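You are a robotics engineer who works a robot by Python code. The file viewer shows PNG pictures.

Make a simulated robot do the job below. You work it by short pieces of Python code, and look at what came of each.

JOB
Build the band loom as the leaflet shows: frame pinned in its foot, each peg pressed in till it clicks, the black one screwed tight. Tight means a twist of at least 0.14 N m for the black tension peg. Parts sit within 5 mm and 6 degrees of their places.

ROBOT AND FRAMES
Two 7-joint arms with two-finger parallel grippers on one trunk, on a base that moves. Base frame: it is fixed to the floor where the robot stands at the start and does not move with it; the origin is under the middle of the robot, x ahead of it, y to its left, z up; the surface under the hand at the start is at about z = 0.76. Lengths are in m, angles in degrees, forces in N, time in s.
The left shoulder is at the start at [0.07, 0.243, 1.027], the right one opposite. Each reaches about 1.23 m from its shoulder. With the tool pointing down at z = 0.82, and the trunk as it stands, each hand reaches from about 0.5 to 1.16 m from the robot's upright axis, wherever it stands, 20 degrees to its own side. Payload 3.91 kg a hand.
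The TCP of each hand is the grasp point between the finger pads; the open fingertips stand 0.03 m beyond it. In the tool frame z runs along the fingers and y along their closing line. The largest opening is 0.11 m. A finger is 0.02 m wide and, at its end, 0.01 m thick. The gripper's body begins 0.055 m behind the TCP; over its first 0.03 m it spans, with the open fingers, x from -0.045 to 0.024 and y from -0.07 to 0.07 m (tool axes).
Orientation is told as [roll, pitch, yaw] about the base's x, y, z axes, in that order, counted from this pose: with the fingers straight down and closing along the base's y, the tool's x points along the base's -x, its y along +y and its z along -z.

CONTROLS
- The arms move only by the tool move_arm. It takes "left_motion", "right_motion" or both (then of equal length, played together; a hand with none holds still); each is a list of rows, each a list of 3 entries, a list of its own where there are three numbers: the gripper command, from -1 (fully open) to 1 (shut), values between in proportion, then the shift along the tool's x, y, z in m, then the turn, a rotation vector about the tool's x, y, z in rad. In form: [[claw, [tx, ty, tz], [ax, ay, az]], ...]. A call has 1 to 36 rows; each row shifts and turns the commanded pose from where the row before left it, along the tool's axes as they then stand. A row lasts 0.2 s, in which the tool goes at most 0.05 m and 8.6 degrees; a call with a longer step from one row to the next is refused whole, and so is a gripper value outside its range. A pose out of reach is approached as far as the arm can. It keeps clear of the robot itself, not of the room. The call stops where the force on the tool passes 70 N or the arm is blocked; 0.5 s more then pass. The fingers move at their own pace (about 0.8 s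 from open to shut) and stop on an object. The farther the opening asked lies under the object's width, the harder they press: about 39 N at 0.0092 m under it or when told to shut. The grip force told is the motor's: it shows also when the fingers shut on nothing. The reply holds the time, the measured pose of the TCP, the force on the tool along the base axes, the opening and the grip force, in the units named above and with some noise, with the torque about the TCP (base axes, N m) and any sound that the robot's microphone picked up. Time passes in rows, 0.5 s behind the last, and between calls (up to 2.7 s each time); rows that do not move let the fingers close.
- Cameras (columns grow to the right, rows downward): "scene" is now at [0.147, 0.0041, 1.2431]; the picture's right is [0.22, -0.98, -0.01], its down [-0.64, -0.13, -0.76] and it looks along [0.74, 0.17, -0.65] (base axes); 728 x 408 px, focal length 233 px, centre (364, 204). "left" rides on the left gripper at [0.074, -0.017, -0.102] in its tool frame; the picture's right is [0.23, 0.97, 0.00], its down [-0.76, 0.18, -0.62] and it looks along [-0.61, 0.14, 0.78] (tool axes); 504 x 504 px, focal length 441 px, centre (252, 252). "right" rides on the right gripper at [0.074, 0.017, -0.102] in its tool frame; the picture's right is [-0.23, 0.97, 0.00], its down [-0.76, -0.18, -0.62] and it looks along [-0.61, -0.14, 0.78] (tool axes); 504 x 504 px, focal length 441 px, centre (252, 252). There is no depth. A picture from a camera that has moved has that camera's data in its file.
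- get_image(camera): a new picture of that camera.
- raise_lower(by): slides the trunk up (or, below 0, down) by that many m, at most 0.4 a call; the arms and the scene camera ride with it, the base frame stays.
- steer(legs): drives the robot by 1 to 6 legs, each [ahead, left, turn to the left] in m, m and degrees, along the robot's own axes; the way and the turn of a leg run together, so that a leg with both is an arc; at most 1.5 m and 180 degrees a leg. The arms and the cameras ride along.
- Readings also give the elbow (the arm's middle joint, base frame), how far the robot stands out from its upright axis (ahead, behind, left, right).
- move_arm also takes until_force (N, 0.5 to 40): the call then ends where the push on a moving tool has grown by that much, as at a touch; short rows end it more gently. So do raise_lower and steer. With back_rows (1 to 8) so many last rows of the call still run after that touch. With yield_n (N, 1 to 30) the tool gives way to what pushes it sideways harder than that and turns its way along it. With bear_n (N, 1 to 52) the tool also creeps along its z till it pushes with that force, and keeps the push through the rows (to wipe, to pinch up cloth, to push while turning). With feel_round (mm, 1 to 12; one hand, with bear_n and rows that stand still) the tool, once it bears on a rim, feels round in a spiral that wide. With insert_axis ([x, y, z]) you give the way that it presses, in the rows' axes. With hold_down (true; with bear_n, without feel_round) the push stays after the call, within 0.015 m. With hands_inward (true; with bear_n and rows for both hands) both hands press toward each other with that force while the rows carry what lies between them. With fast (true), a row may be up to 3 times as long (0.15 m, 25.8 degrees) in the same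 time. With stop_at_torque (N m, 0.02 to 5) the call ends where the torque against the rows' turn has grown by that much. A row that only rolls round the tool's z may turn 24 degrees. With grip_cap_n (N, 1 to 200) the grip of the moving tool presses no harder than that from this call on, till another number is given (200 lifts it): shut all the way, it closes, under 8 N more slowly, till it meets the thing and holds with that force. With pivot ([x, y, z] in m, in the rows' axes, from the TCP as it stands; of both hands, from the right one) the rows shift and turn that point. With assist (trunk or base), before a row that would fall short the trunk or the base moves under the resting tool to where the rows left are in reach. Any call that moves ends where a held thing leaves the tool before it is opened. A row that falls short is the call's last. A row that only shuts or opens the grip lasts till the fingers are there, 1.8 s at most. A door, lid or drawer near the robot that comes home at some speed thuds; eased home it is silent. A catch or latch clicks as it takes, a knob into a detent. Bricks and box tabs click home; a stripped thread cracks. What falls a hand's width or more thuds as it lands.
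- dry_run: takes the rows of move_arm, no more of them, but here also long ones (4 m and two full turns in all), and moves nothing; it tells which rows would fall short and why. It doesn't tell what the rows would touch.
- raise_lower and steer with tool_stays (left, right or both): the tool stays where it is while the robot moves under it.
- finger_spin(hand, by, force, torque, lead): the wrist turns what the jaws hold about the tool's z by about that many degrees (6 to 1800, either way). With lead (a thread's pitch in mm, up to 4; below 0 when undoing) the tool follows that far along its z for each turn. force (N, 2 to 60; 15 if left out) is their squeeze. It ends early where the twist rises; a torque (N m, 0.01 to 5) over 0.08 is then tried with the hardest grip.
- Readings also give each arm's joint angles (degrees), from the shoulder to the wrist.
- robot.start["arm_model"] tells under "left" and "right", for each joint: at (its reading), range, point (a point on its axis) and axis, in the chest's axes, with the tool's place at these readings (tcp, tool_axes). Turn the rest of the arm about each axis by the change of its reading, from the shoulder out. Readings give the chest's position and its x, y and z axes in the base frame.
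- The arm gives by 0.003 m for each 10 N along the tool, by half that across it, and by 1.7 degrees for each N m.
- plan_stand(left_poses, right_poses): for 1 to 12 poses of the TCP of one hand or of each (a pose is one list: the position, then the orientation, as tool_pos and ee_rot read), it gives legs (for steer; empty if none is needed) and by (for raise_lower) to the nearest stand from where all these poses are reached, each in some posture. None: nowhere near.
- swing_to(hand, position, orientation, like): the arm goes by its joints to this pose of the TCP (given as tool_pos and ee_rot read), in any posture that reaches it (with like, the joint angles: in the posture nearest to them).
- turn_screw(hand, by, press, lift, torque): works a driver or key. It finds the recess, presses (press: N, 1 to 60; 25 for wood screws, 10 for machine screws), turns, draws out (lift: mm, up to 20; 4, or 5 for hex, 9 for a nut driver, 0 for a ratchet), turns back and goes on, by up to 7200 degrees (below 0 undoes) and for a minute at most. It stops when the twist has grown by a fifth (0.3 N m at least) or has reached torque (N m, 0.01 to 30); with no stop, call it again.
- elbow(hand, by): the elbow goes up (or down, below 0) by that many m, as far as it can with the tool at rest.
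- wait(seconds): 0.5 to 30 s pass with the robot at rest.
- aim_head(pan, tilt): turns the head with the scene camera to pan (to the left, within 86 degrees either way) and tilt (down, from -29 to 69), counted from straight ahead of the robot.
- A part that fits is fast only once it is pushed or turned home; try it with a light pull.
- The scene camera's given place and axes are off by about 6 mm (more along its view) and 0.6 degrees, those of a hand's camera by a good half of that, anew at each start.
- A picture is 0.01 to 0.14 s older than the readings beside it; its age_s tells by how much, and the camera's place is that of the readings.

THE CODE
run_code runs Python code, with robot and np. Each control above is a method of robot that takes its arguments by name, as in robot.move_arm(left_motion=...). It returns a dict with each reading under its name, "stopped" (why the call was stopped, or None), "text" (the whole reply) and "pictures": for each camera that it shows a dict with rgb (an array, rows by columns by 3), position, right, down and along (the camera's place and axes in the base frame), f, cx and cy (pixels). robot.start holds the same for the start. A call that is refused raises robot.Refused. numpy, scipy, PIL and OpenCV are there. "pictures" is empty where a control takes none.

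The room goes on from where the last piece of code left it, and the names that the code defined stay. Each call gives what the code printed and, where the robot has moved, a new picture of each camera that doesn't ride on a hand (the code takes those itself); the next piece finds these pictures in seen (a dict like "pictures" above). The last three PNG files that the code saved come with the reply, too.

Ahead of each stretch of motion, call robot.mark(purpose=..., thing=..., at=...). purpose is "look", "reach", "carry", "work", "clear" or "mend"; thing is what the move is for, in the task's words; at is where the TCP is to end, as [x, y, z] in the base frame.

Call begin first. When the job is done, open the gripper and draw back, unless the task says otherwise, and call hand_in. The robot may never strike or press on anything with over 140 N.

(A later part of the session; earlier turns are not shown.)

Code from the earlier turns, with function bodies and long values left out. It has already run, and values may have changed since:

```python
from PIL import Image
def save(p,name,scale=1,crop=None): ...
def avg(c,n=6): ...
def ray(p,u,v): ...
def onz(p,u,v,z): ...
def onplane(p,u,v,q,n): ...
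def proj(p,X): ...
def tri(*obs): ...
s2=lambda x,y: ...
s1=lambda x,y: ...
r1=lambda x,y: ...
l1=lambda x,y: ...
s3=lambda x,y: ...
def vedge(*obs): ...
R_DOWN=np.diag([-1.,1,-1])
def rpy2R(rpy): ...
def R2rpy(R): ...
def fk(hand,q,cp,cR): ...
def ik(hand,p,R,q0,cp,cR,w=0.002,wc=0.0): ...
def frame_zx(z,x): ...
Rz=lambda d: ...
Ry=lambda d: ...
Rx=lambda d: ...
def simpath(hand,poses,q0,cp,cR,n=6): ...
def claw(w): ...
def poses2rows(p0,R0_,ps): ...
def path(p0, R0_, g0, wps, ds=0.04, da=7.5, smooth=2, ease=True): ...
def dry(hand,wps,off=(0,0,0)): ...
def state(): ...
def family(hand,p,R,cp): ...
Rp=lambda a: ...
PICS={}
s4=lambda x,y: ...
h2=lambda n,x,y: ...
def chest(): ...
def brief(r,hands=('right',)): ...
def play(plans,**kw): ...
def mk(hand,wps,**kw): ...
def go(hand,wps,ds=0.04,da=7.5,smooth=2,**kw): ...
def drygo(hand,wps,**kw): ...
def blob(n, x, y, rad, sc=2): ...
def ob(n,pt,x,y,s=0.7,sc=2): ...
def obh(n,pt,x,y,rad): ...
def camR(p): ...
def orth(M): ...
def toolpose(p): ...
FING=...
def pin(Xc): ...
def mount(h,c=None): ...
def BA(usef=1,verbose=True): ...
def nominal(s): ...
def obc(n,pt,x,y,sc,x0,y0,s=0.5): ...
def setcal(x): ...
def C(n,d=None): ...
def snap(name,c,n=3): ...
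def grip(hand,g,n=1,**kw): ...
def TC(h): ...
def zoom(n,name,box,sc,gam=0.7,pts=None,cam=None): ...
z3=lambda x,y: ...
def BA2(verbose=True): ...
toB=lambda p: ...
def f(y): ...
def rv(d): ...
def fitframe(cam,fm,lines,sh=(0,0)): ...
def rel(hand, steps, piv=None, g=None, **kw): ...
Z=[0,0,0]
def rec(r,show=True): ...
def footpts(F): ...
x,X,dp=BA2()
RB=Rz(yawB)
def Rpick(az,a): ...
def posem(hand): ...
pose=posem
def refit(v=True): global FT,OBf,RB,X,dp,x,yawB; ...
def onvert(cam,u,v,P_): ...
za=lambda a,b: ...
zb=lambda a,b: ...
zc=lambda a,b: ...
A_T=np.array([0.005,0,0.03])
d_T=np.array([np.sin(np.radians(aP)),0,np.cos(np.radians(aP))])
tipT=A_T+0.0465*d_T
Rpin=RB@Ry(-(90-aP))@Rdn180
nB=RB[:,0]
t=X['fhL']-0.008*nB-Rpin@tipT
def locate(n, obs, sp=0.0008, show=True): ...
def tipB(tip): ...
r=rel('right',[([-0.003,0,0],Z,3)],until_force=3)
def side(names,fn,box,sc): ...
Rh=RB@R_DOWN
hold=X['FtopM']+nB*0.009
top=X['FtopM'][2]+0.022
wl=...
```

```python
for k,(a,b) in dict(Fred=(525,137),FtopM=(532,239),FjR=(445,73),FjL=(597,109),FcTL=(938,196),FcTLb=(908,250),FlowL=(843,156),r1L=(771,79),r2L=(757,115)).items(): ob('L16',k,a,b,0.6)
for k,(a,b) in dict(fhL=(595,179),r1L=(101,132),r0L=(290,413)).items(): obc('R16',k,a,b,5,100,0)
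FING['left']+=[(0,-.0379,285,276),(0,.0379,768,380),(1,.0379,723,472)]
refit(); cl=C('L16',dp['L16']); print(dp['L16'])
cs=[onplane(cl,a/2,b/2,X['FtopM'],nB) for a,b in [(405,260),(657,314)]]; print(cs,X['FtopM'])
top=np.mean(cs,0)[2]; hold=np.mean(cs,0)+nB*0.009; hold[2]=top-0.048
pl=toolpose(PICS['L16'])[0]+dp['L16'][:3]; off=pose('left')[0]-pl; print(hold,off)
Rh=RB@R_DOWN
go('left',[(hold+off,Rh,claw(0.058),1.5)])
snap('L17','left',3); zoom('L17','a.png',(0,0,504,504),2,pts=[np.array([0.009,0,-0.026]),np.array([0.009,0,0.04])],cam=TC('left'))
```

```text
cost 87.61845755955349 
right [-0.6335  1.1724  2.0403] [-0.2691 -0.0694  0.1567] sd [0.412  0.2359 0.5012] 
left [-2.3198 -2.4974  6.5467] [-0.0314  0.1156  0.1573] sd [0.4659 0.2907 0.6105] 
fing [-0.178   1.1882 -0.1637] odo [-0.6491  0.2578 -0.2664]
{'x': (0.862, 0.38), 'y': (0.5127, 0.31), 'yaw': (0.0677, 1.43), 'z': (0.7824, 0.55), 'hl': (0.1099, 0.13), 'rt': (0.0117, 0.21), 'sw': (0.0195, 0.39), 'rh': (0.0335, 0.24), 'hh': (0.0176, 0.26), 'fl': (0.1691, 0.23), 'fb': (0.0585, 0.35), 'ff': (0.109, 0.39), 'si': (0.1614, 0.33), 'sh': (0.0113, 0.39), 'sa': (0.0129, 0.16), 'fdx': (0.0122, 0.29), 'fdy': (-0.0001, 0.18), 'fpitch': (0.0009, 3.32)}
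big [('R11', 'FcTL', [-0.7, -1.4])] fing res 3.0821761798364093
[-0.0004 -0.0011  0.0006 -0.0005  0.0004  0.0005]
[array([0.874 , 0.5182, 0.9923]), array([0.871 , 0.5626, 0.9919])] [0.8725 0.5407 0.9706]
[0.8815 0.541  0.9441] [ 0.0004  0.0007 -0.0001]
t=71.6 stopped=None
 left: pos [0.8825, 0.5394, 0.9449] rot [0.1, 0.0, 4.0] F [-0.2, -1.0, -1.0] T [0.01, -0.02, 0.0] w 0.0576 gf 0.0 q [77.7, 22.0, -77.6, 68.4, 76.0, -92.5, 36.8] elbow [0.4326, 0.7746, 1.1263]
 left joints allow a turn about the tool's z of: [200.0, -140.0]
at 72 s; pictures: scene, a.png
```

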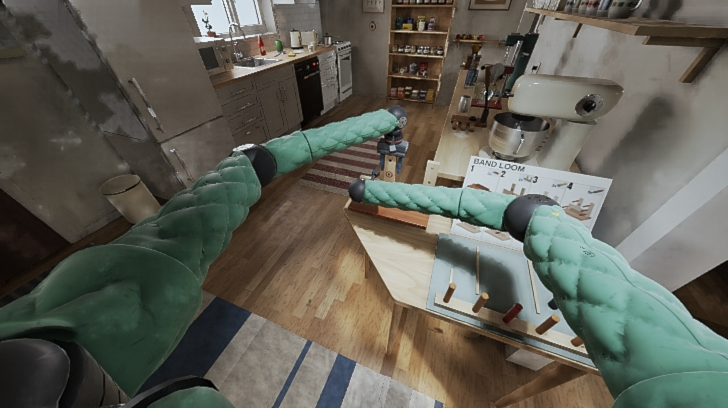

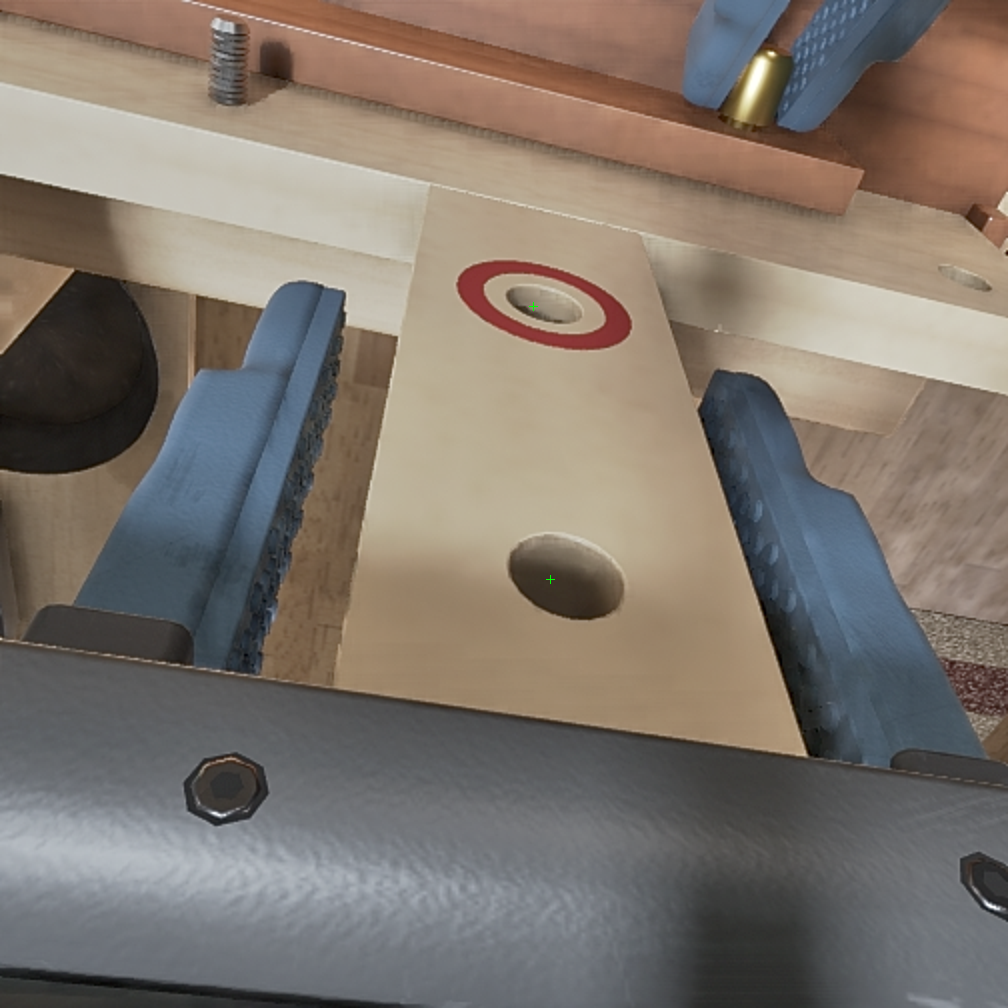

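```python
rel('left',[([-0.0008,0.0017,0],Z,1,claw(0.054)),(Z,Z,1,claw(0.051)),(Z,Z,1,1.0)])
robot.mark(purpose='work',thing='frame',at=hold.tolist())
r=grip('left',1.0,6,bear_n=28,hold_down=True); brief(r)
snap('L18','left',3); zoom('L18','a.png',(0,0,504,504),2,pts=[np.array([0.009,0,-0.026]),np.array([0.009,0,0.04])],cam=TC('left'))
```

```text
t=73.0 stopped=None
 left: pos [0.8814, 0.5423, 0.9455] rot [0.0, 0.0, 4.0] F [0.4, -0.7, -0.6] T [0.13, -0.06, 0.05] w 0.0452 gf 39.1 q [77.6, 22.2, -77.5, 68.6, 76.0, -92.5, 36.8] elbow [0.4291, 0.7771, 1.1246]
 left_mean force: [-0.08, 0.71, 0.49]
 right_mean force: [0.07, 0.09, -2.84]
 left joints allow a turn about the tool's z of: [200.0, -140.0]
t=74.6 stopped=None
 left: pos [0.8817, 0.5411, 0.946] rot [0.0, 0.3, 4.1] F [-3.9, 2.1, 28.0] T [0.15, 0.24, -0.12] w 0.0452 gf 39.2 q [77.5, 21.7, -77.3, 67.6, 76.0, -92.7, 36.2] elbow [0.4342, 0.7784, 1.1249]
 left_mean force: [-2.13, 1.14, 22.81]
 left_still pressing with: 28
 right_mean force: [0.92, 0.76, -3.95]
 left joints allow a turn about the tool's z of: [200.0, -140.0]
t=74.6 stopped=None
 right: pos [0.8247, 0.5899, 0.8179] rot [0.3, 49.9, -176.1] F [0.2, 0.6, -3.6] T [0.03, 0.09, 0.01] w 0.0146 gf 38.8 q [73.8, 8.0, -98.6, 77.3, 24.1, -73.9, -85.2] elbow [0.5889, 0.1001, 1.0693]
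 left_mean force: [-2.13, 1.14, 22.81]
 left_still pressing with: 28
 right_mean force: [0.92, 0.76, -3.95]
 left joints allow a turn about the tool's z of: [200.0, -140.0]
at 75 s; pictures: scene, a.png
```

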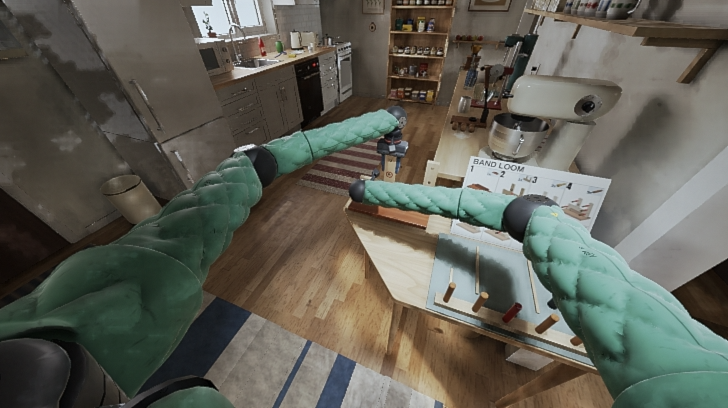

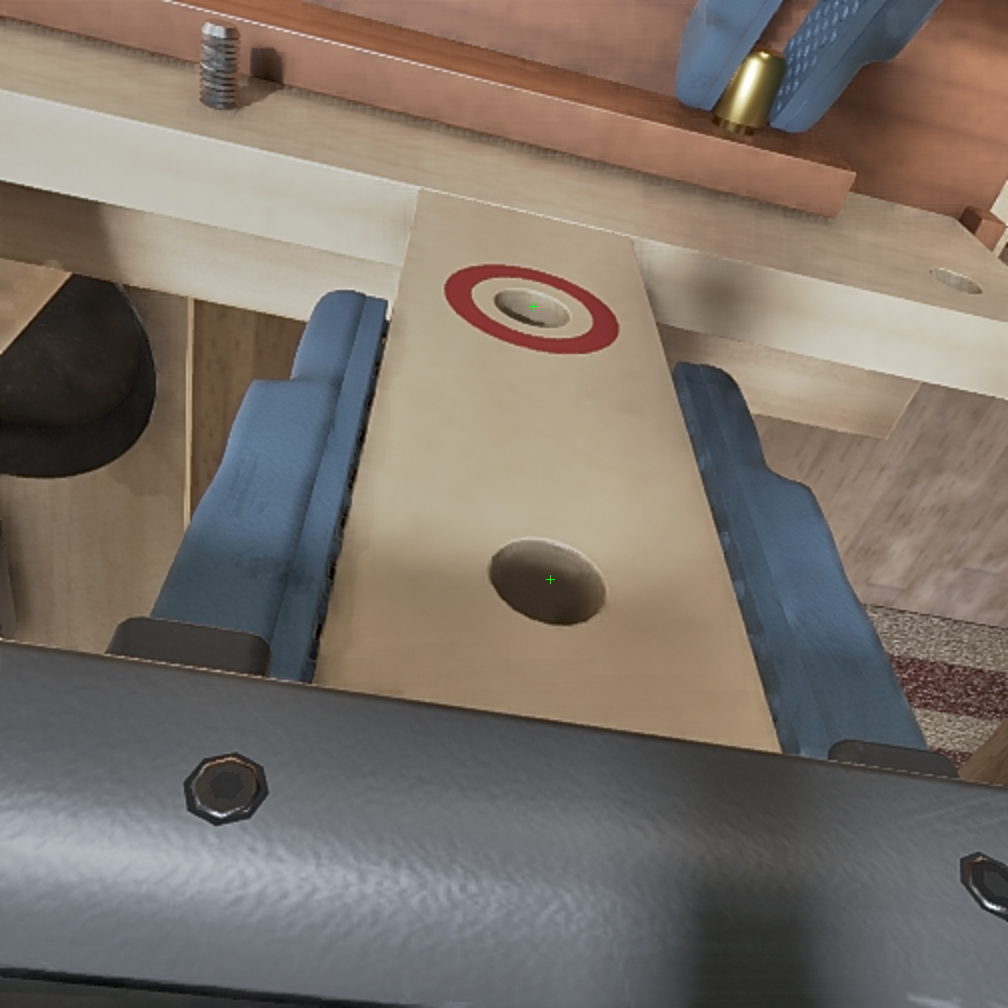

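```python
robot.mark(purpose='work',thing='pin',at=(t+0.049*nB).tolist())
r=rel('right',[([0.002,0,-0.0014],Z,2),([0.009,0,-0.0018],Z,8)],until_force=17); print(tipB(tipT)); print(r['left_force'],r['left_wrist_torque'])
snap('R18','right',3); snap('L19','left',3)
side(['R17','R18'],'a.png',(120,90,320,240),2.5); side(['L18','L19'],'b.png',(300,0,504,150),3.5)
```

```text
t=77.1 stopped=stopped in row 10 (right hand): the force on the tool changed by as much as was asked; the commanded pose now lies on the row's line, as far along as the tool got
 right: pos [0.8274, 0.5898, 0.818] rot [0.2, 50.0, -176.1] F [-0.2, 1.6, -1.8] T [0.04, 0.2, 0.05] w 0.0146 gf 39.0 q [73.7, 7.9, -98.5, 76.9, 24.0, -73.6, -85.4] elbow [0.5848, 0.1041, 1.0695]
 left_still pressing with: 28
 right joints allow a turn about the tool's z of: [240.0, -110.0]
 stopped in row 10 (right hand): the force on the tool changed by as much as was asked; the commanded pose now lies on the row's line, as far along as the tool got
[0.0427 0.0799 0.02  ]
[-3.5, 1.9, 28.5] [0.24, 0.28, 0.05]
at 77 s; pictures: scene, a.png, b.png
```

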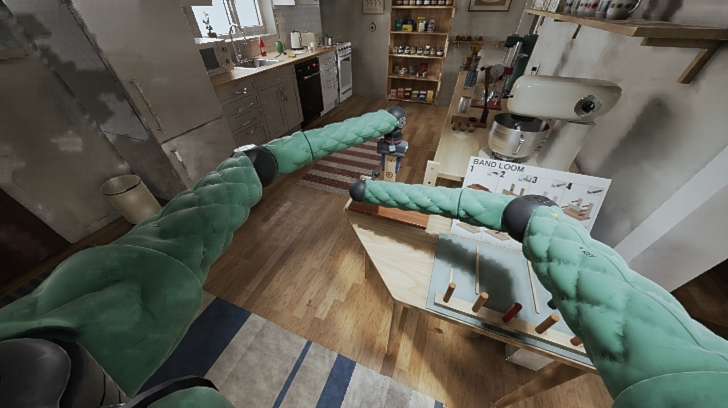

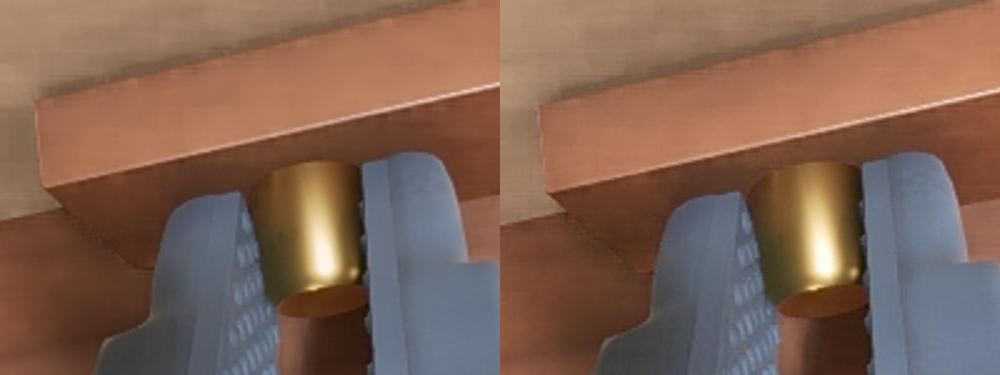

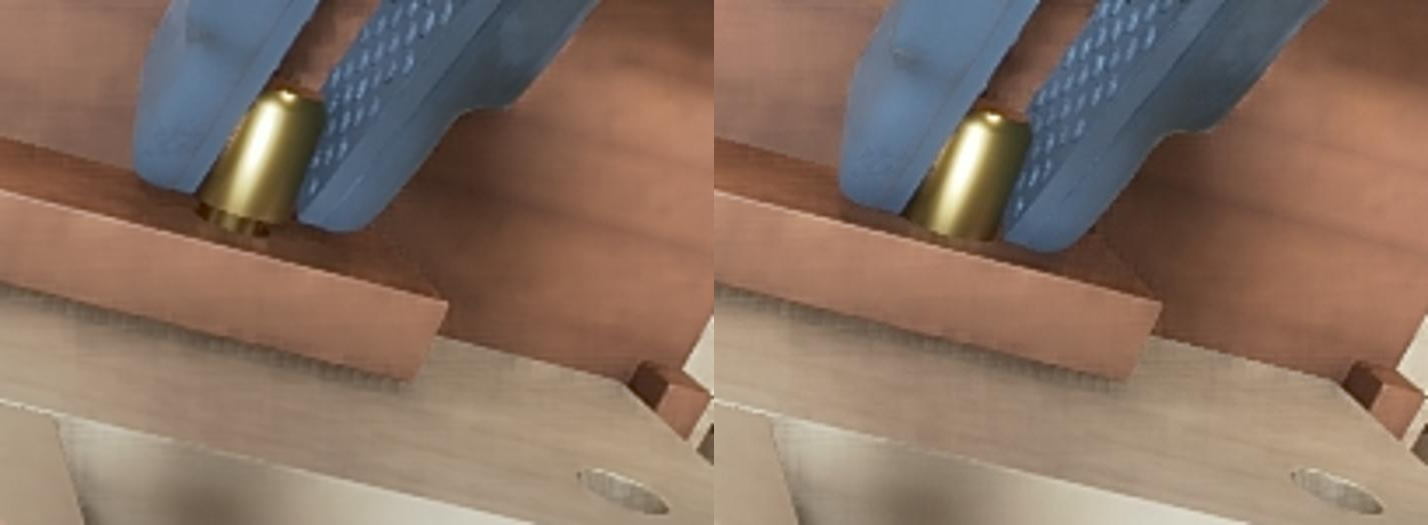

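```python
print(state()['text'][-500:])
r=rel('right',[([-0.0025,0,-0.0005],Z,3),(Z,Z,2)]); print(tipB(tipT)); print(r['left_force'],r['left_wrist_torque'])
snap('L20','left',3); side(['L19','L20'],'b.png',(300,0,504,150),3.5)
```

```text
a turn about the tool's z of: [240.0, -110.0]
trunk travel left (down, up): [-0.672, 0.268]
robot x, y, heading: [-0.0468, 0.2536, 11.8]
stands out: [1.025, 0.27, 0.504, 0.364]
chest position: [-0.0357, 0.2577, 1.231]
chest axes: [[0.9781, 0.2078, -0.0082], [-0.2078, 0.9782, -0.0011], [0.0078, 0.0028, 1.0]]
head pan, tilt: [12.5, 40.4]
stopped in row 10 (right hand): the force on the tool changed by as much as was asked; the commanded pose now lies on the row's line, as far along as the tool got
t=78.8 stopped=None
 right: pos [0.824, 0.5904, 0.816] rot [0.1, 50.0, -176.1] F [0.9, 1.1, 0.5] T [0.02, -0.06, 0.02] w 0.0146 gf 39.5 q [73.6, 7.9, -98.6, 77.1, 23.8, -73.7, -85.2] elbow [0.5864, 0.1039, 1.0663]
 left_mean force: [-3.12, 2.26, 28.46]
 left_still pressing with: 28
 right_mean force: [-0.03, 1.11, -0.12]
 right joints allow a turn about the tool's z of: [230.0, -110.0]
[0.0408 0.0799 0.0181]
[-4.1, 1.9, 28.7] [0.16, 0.21, -0.03]
at 79 s; pictures: scene, b.png
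```

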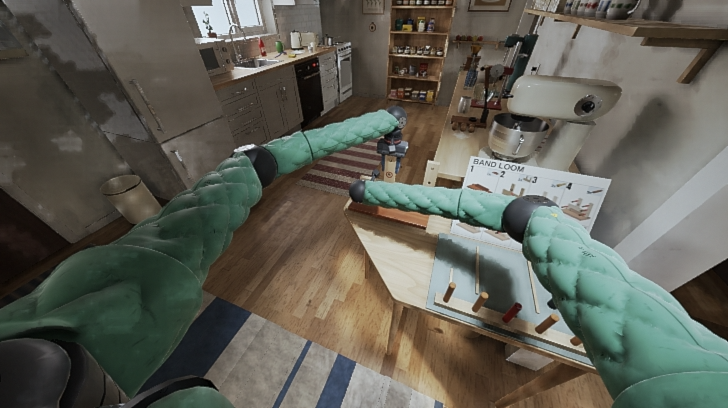

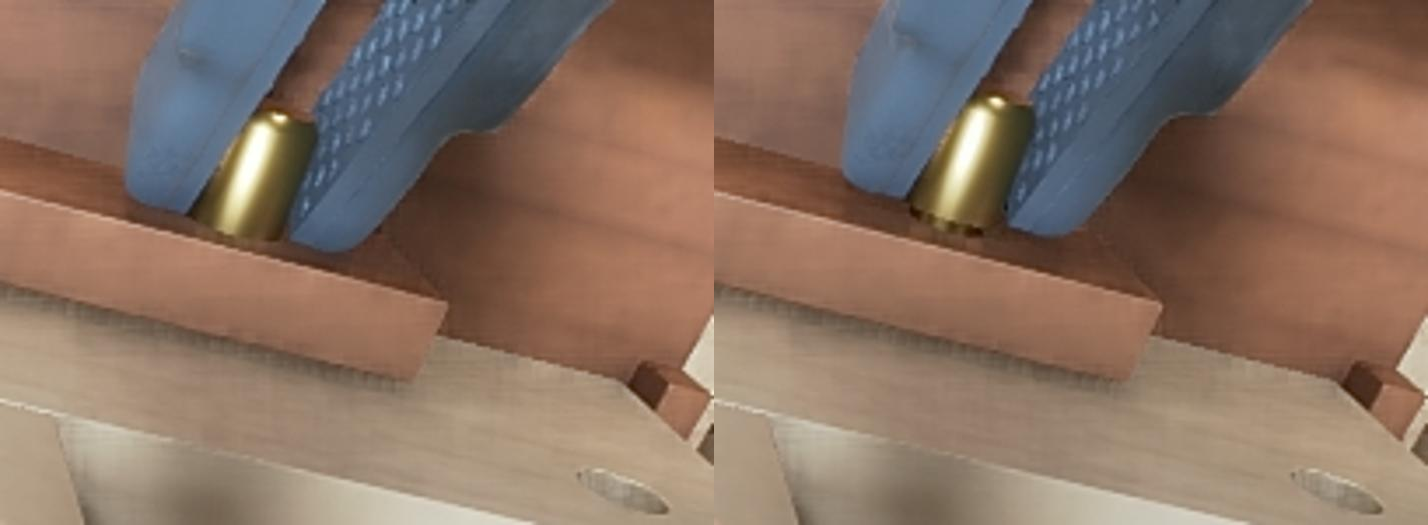

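```python
robot.mark(purpose='work',thing='pin',at=(t+0.046*nB).tolist())
rel('right',[(Z,Z,1,claw(0.022)),([-0.0035,0,0],Z,2),(Z,Z,1,claw(0.022)),(Z,Z,1,1.0)])
r=rel('right',[([0,0,-0.0012],Z,4),(Z,Z,6)],bear_n=24,insert_axis=d_T.tolist()); print(r['left_force'],r['left_wrist_torque']); print(tipB(tipT))
snap('L21','left',3); side(['L19','L21'],'b.png',(300,0,504,150),3.5); snap('R19','right',3); side(['R18','R19'],'a.png',(120,90,320,240),3.5)
```

```text
t=80.6 stopped=None
 right: pos [0.8224, 0.5892, 0.8158] rot [0.4, 49.9, -176.0] F [0.9, 0.4, -0.3] T [0.01, 0.0, -0.02] w 0.0146 gf 38.6 q [73.6, 8.0, -98.6, 77.4, 23.8, -74.1, -85.1] elbow [0.5854, 0.1002, 1.0691]
 left_mean force: [-3.58, 2.34, 28.91]
 left_still pressing with: 28
 right_mean force: [0.2, 0.34, 0.22]
 right joints allow a turn about the tool's z of: [230.0, -120.0]
t=83.0 stopped=None
 right: pos [0.8297, 0.5909, 0.8161] rot [0.5, 49.1, -175.9] F [-23.1, -4.4, 0.6] T [-0.08, 0.31, -0.12] w 0.0145 gf 39.1 q [73.5, 7.6, -98.2, 76.0, 24.9, -73.3, -86.3] elbow [0.5875, 0.1041, 1.0682]
 left_mean force: [1.81, 0.68, 26.75]
 left_still pressing with: 28
 right_mean force: [-21.71, -4.31, 1.79]
 right joints allow a turn about the tool's z of: [240.0, -110.0]
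[1.3, -0.2, 27.5] [0.15, 0.03, -0.19]
[0.0447 0.08   0.0173]
at 83 s; pictures: scene, b.png, a.png
```

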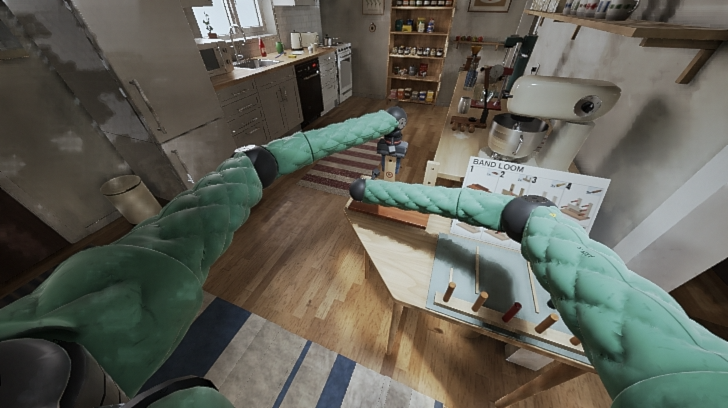

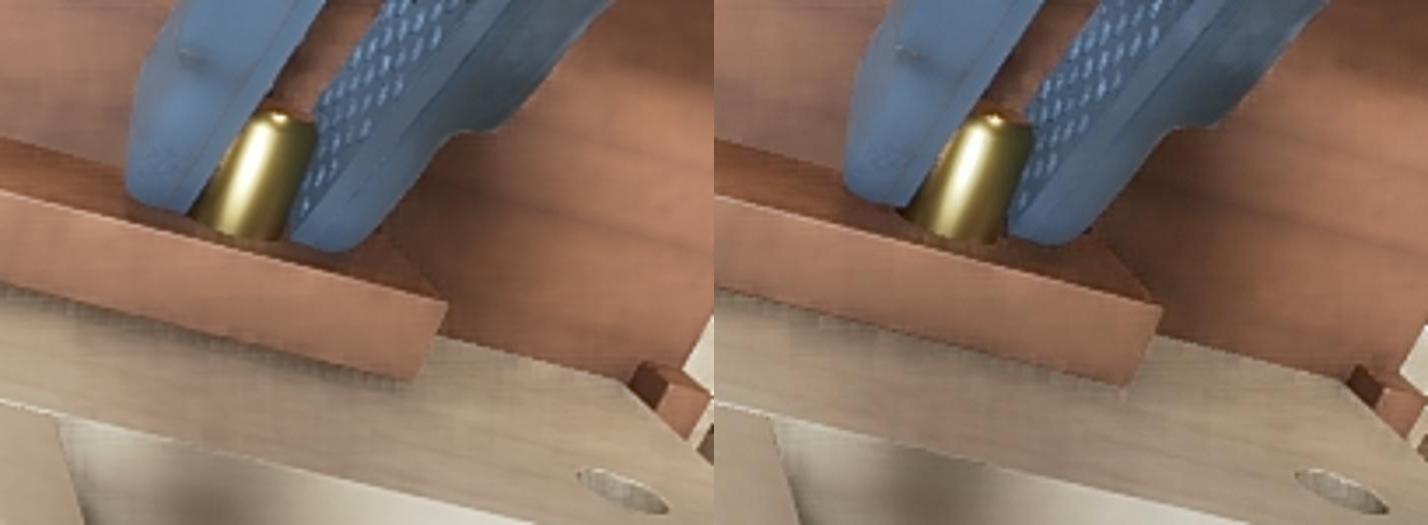

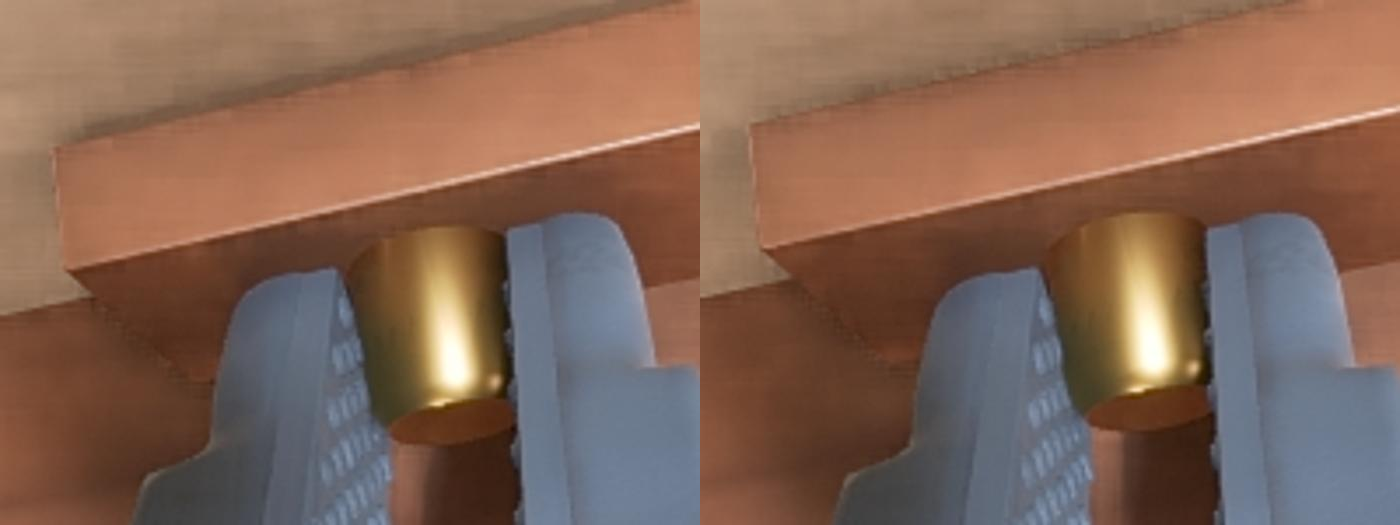

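```python
r=rel('right',[([-0.004,0,0.0006],Z,2),(Z,Z,2)]); print(r['left_force'],r['left_tool_pos'],r['left_ee_rot']); print(tipB(tipT))
snap('L22','left',3); side(['L21','L22'],'b.png',(300,0,504,150),3.5)
```

```text
t=83.9 stopped=None
 right: pos [0.8297, 0.591, 0.816] rot [0.2, 49.3, -176.2] F [-11.8, -1.6, -0.5] T [-0.01, 0.18, -0.06] w 0.0145 gf 39.1 q [73.5, 7.7, -98.1, 76.2, 24.8, -73.4, -86.1] elbow [0.5865, 0.1042, 1.0673]
 left_mean force: [0.97, -0.48, 28.28]
 left_still pressing with: 28
 right_mean force: [-12.24, -1.79, 0.42]
 right joints allow a turn about the tool's z of: [240.0, -110.0]
[1.0, -0.1, 28.9] [0.883, 0.542, 0.9434] [0.0, -0.1, 3.7]
[0.0447 0.0798 0.0168]
at 84 s; pictures: scene, b.png
```

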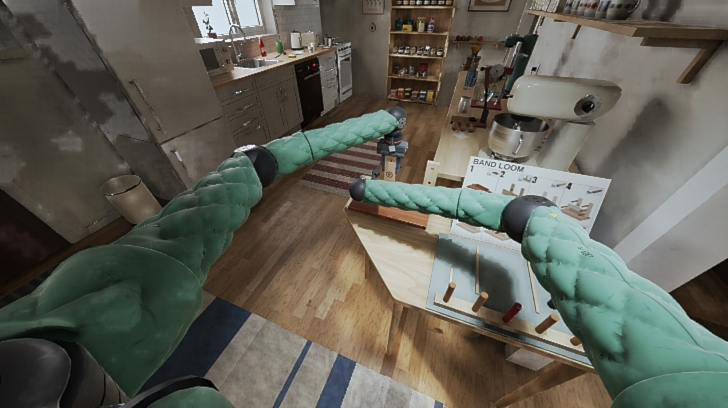

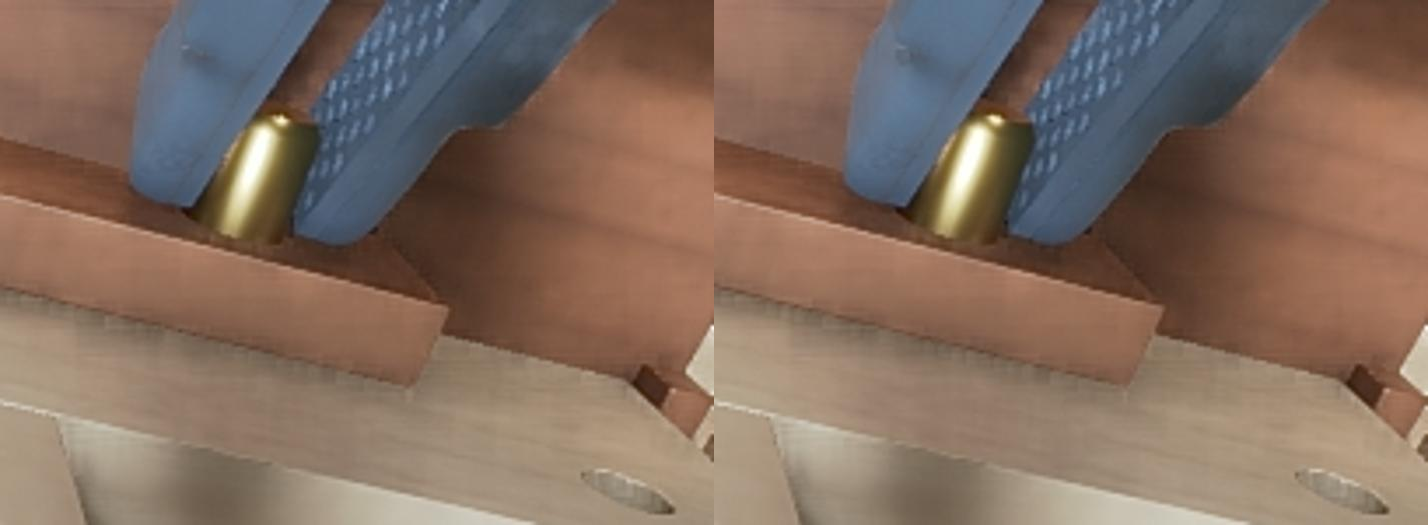

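```python
r=rel('right',[([-0.006,0,0.0006],Z,3),(Z,Z,2)]); print(r['left_force'],r['left_tool_pos'],r['left_ee_rot']); print(tipB(tipT))
snap('L23','left',3); side(['L22','L23'],'b.png',(300,0,504,150),3.5)
```

```text
t=85.0 stopped=None
 right: pos [0.8277, 0.5892, 0.8158] rot [0.2, 49.6, -176.0] F [0.0, 1.5, -0.1] T [0.04, -0.01, 0.07] w 0.0145 gf 38.6 q [73.5, 7.9, -98.2, 76.7, 24.2, -73.6, -85.8] elbow [0.5861, 0.0996, 1.0693]
 left_mean force: [0.62, 0.22, 28.28]
 left_still pressing with: 28
 right_mean force: [0.03, 2.11, 0.29]
 right joints allow a turn about the tool's z of: [230.0, -110.0]
[0.4, 0.3, 27.8] [0.8831, 0.542, 0.9434] [0.0, -0.1, 3.7]
[0.0434 0.079  0.017 ]
at 85 s; pictures: scene, b.png
```

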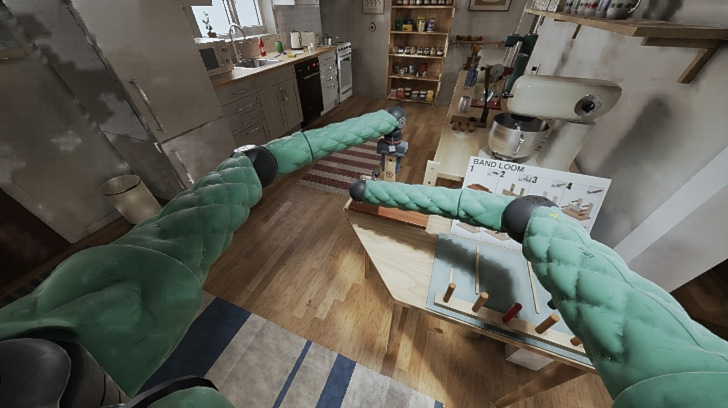

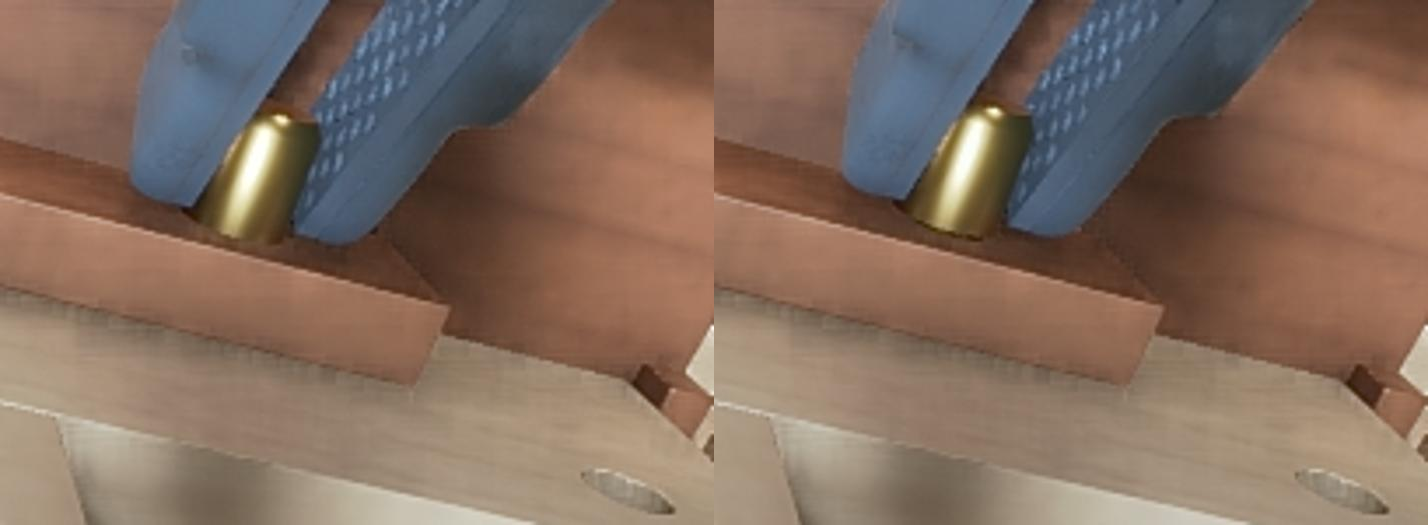

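```python
rel('right',[([0.0017,0.0004,0],Z,2),(Z,Z,1),(Z,Z,1,claw(0.028))])
R2p=Rpick(-86,40); g2=np.array([0.7791,-0.2102,0.8145])-R2p@A_T; pre2=g2-R2p[:,2]*0.06
pr,Rr=pose('right'); c28=claw(0.028)
robot.mark(purpose='clear',thing='pin',at=(pr+RB@[-0.07,-0.03,0.04]).tolist())
wr=[(pr+RB@[-0.035,0,0.015],Rpin,c28),(pr+RB@[-0.09,-0.05,0.06],Rpin,c28),([0.68,0.30,0.98],Rz(125)@R_DOWN,c28),([0.70,0.06,0.98],Rz(20)@R_DOWN,c28),([0.75,-0.07,0.95],Rpick(-70,25),c28),(pre2,R2p,c28)]
ps=mk('right',wr,da=8.2); print(len(ps))
def drylong(hand,ps,k=3):
    p0,R0_=pose(hand); sub=ps[k-1::k]+[ps[-1]]
    r=robot.dry_run(**{hand+'_motion':poses2rows(p0,R0_,sub)}); print(r['text']); return 'every row' in r['text']
if drylong('right',ps):
    robot.mark(purpose='reach',thing='pin',at=g2.tolist())
    play({'right':ps}); snap('R20','right',6); zoom('R20','a.png',(0,0,504,504),2,pts=[X['p2'],X['p2']-[0,0,0.059]]); save(snap('L24','left'),'b.png',2)
```

```text
t=86.1 stopped=None
 right: pos [0.8287, 0.5896, 0.8148] rot [0.1, 50.1, -176.2] F [0.0, -0.2, 0.5] T [0.0, 0.01, 0.0] w 0.0283 gf 0.0 q [73.5, 7.9, -98.3, 76.5, 23.7, -73.5, -85.6] elbow [0.5869, 0.1008, 1.0672]
 left_mean force: [1.05, 0.5, 27.86]
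 left_still pressing with: 28
 right_mean force: [-1.18, 0.18, 0.12]
 right joints allow a turn about the tool's z of: [230.0, -110.0]
42
every row is in reach
t=96.0 stopped=None
 right: pos [0.7762, -0.1561, 0.8888] rot [0.0, -40.2, -86.2] F [0.1, 0.0, -0.3] T [0.02, -0.03, 0.0] w 0.0283 gf 0.0 q [52.0, 62.4, -61.4, 101.5, 41.3, -113.9, 127.3] elbow [0.393, -0.375, 1.0705]
 left_still pressing with: 28
 right joints allow a turn about the tool's z of: [40.0, -310.0]
at 96 s; pictures: scene, a.png, b.png
```

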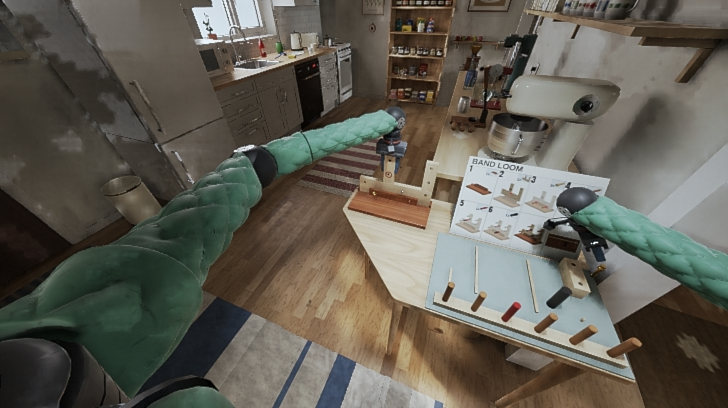

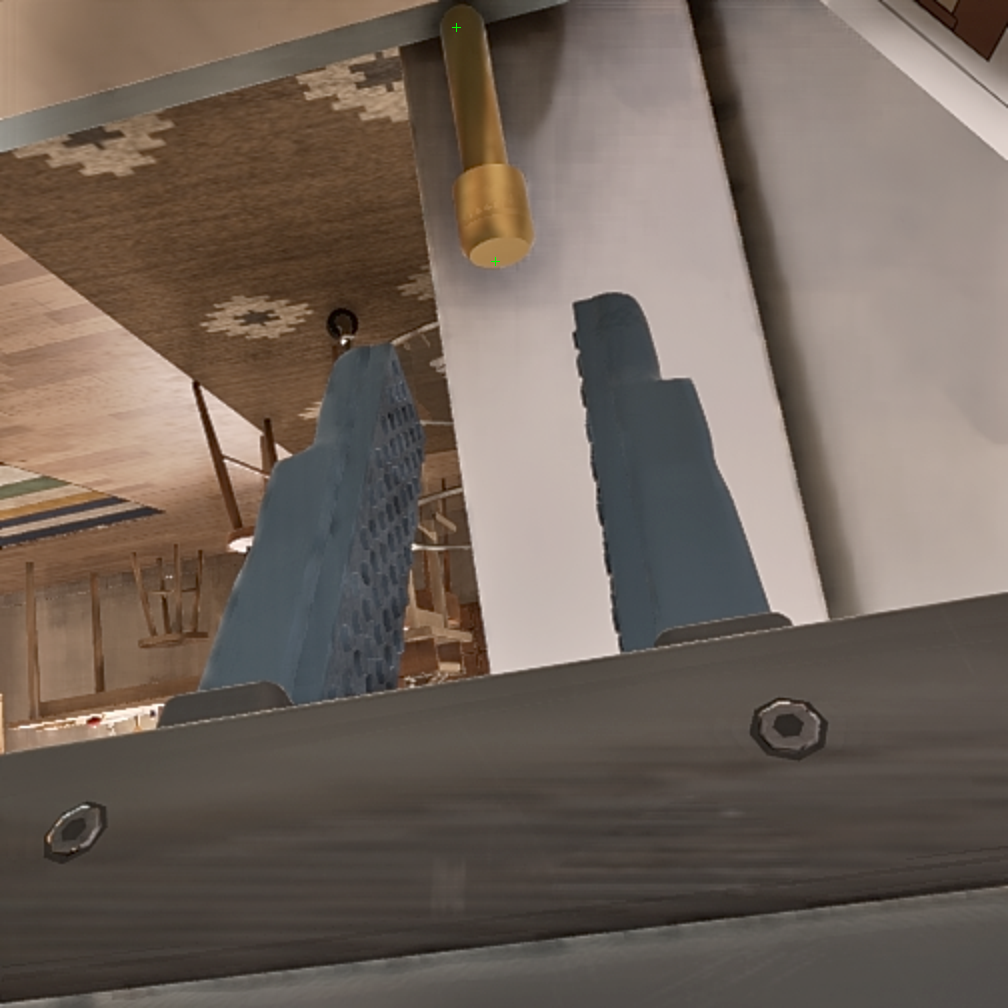

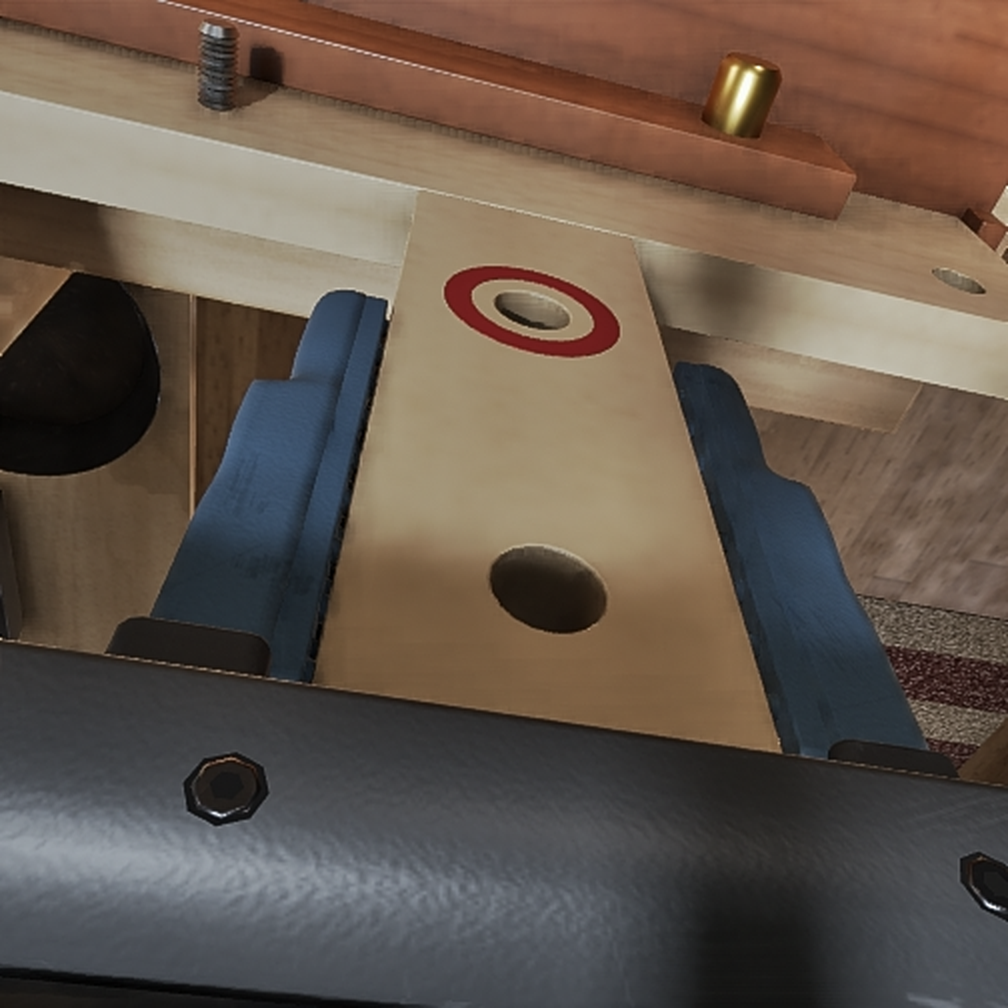

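```python
d20=np.r_[(PICS['R20']['tcp']-toolpose(PICS['R20'])[0])/2,0,0,0]; print(d20)
c20=C('R20',d20); c12=C('R12',dp['R12'])
P2,e=tri((c20,250,126),(c12,62,201),(C('R0',dp['R0']),220.75,200.5)); print(P2,e,X['p2'])
print('wall',vedge((c12,35,185),(c20,446/2,350/2)),vedge((C('R1',dp['R1']),428/2,680/2),(c20,757/2,300/2)))
d,tp,R=locate('R20',[(np.r_[P2[:2],0.8265],250,126)]); off=pose('right')[0]-tp; print(off)
g2=np.r_[P2[:2],0.8142]-R2p@A_T+off
go('right',[(g2-R2p[:,2]*0.02,R2p,c28,1.5),(g2,R2p,c28,4)])
print(g2,pose('right')[0],R2rpy(pose('right')[1]))
snap('R21','right',6)
zoom('R21','a.png',(130,0,370,280),4,pts=[A_T+d_T*s for s in (-0.013,0,0.005,0.025,0.045)],cam=TC('right'))
```

```text
[ 0.0001 -0.      0.0003  0.      0.      0.    ]
[ 0.7803 -0.2099  0.8261] [0.0005, 0.0008, 0.0007] [ 0.7792 -0.2102  0.8272]
wall [ 0.7636 -0.2293] [ 0.8352 -0.2248]
R20 [-0.18 -0.35  0.88 -0.12  0.04 -0.04] [-0.1  0.2]
[ 0.0003  0.0003 -0.0006]
t=97.6 stopped=None
 right: pos [0.7786, -0.1948, 0.8398] rot [0.2, -40.1, -86.1] F [-0.1, 0.5, 0.4] T [0.0, 0.0, 0.02] w 0.0283 gf 0.1 q [49.5, 63.8, -63.0, 98.0, 40.0, -107.4, 126.7] elbow [0.3803, -0.3847, 1.0642]
 left_still pressing with: 28
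 right joints allow a turn about the tool's z of: [60.0, -310.0]
[ 0.7795 -0.1942  0.8398] [ 0.7791 -0.1942  0.84  ] [ -0.0822 -40.1236 -85.9602]
at 98 s; pictures: scene, a.png
```

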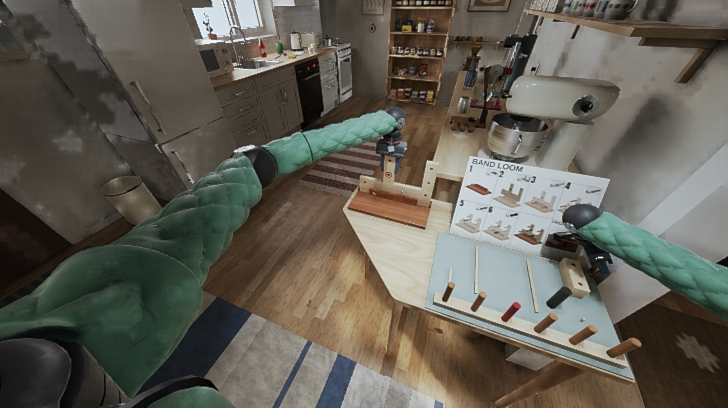

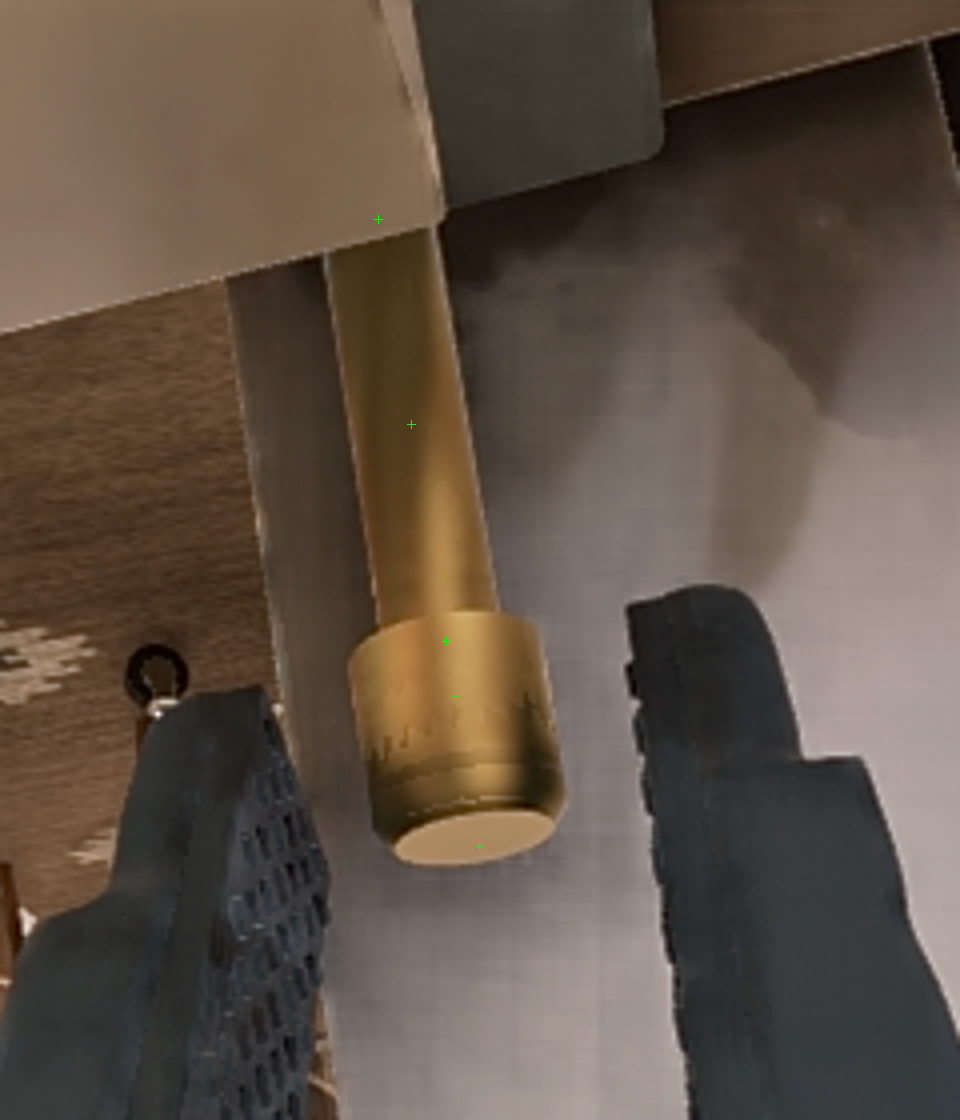

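```python
rel('right',[(Z,Z,1,claw(0.022)),(Z,Z,1,1.0)])
robot.mark(purpose='carry',thing='pin',at=[0.838,0.43,0.816])
go('right',[(g2+[0,0.003,0.02],R2p,1,3),(g2+[-0.01,0.07,0.09],Rpick(-80,30),1)])
snap('R22','right',6); side(['R15','R22'],'a.png',(180,20,310,240),5)
```

```text
t=98.6 stopped=None
 right: pos [0.7784, -0.1948, 0.8401] rot [-0.1, -40.1, -86.1] F [0.4, 0.4, 0.5] T [-0.03, 0.01, 0.0] w 0.0142 gf 39.4 q [49.4, 63.8, -63.0, 98.0, 40.2, -107.4, 126.7] elbow [0.3803, -0.3847, 1.0642]
 left_mean force: [-0.27, 4.31, 28.19]
 left_still pressing with: 28
 right_mean force: [-0.17, -0.16, 0.11]
 right joints allow a turn about the tool's z of: [60.0, -310.0]
t=100.2 stopped=None
 right: pos [0.7697, -0.1223, 0.9293] rot [0.1, -30.2, -79.9] F [0.0, -0.1, -0.8] T [-0.03, -0.03, -0.03] w 0.0144 gf 38.7 q [53.2, 63.9, -57.9, 105.8, 49.8, -110.4, 124.1] elbow [0.39, -0.3837, 1.0842]
 left_still pressing with: 28
 right joints allow a turn about the tool's z of: [50.0, -300.0]
at 100 s; pictures: scene, a.png
```

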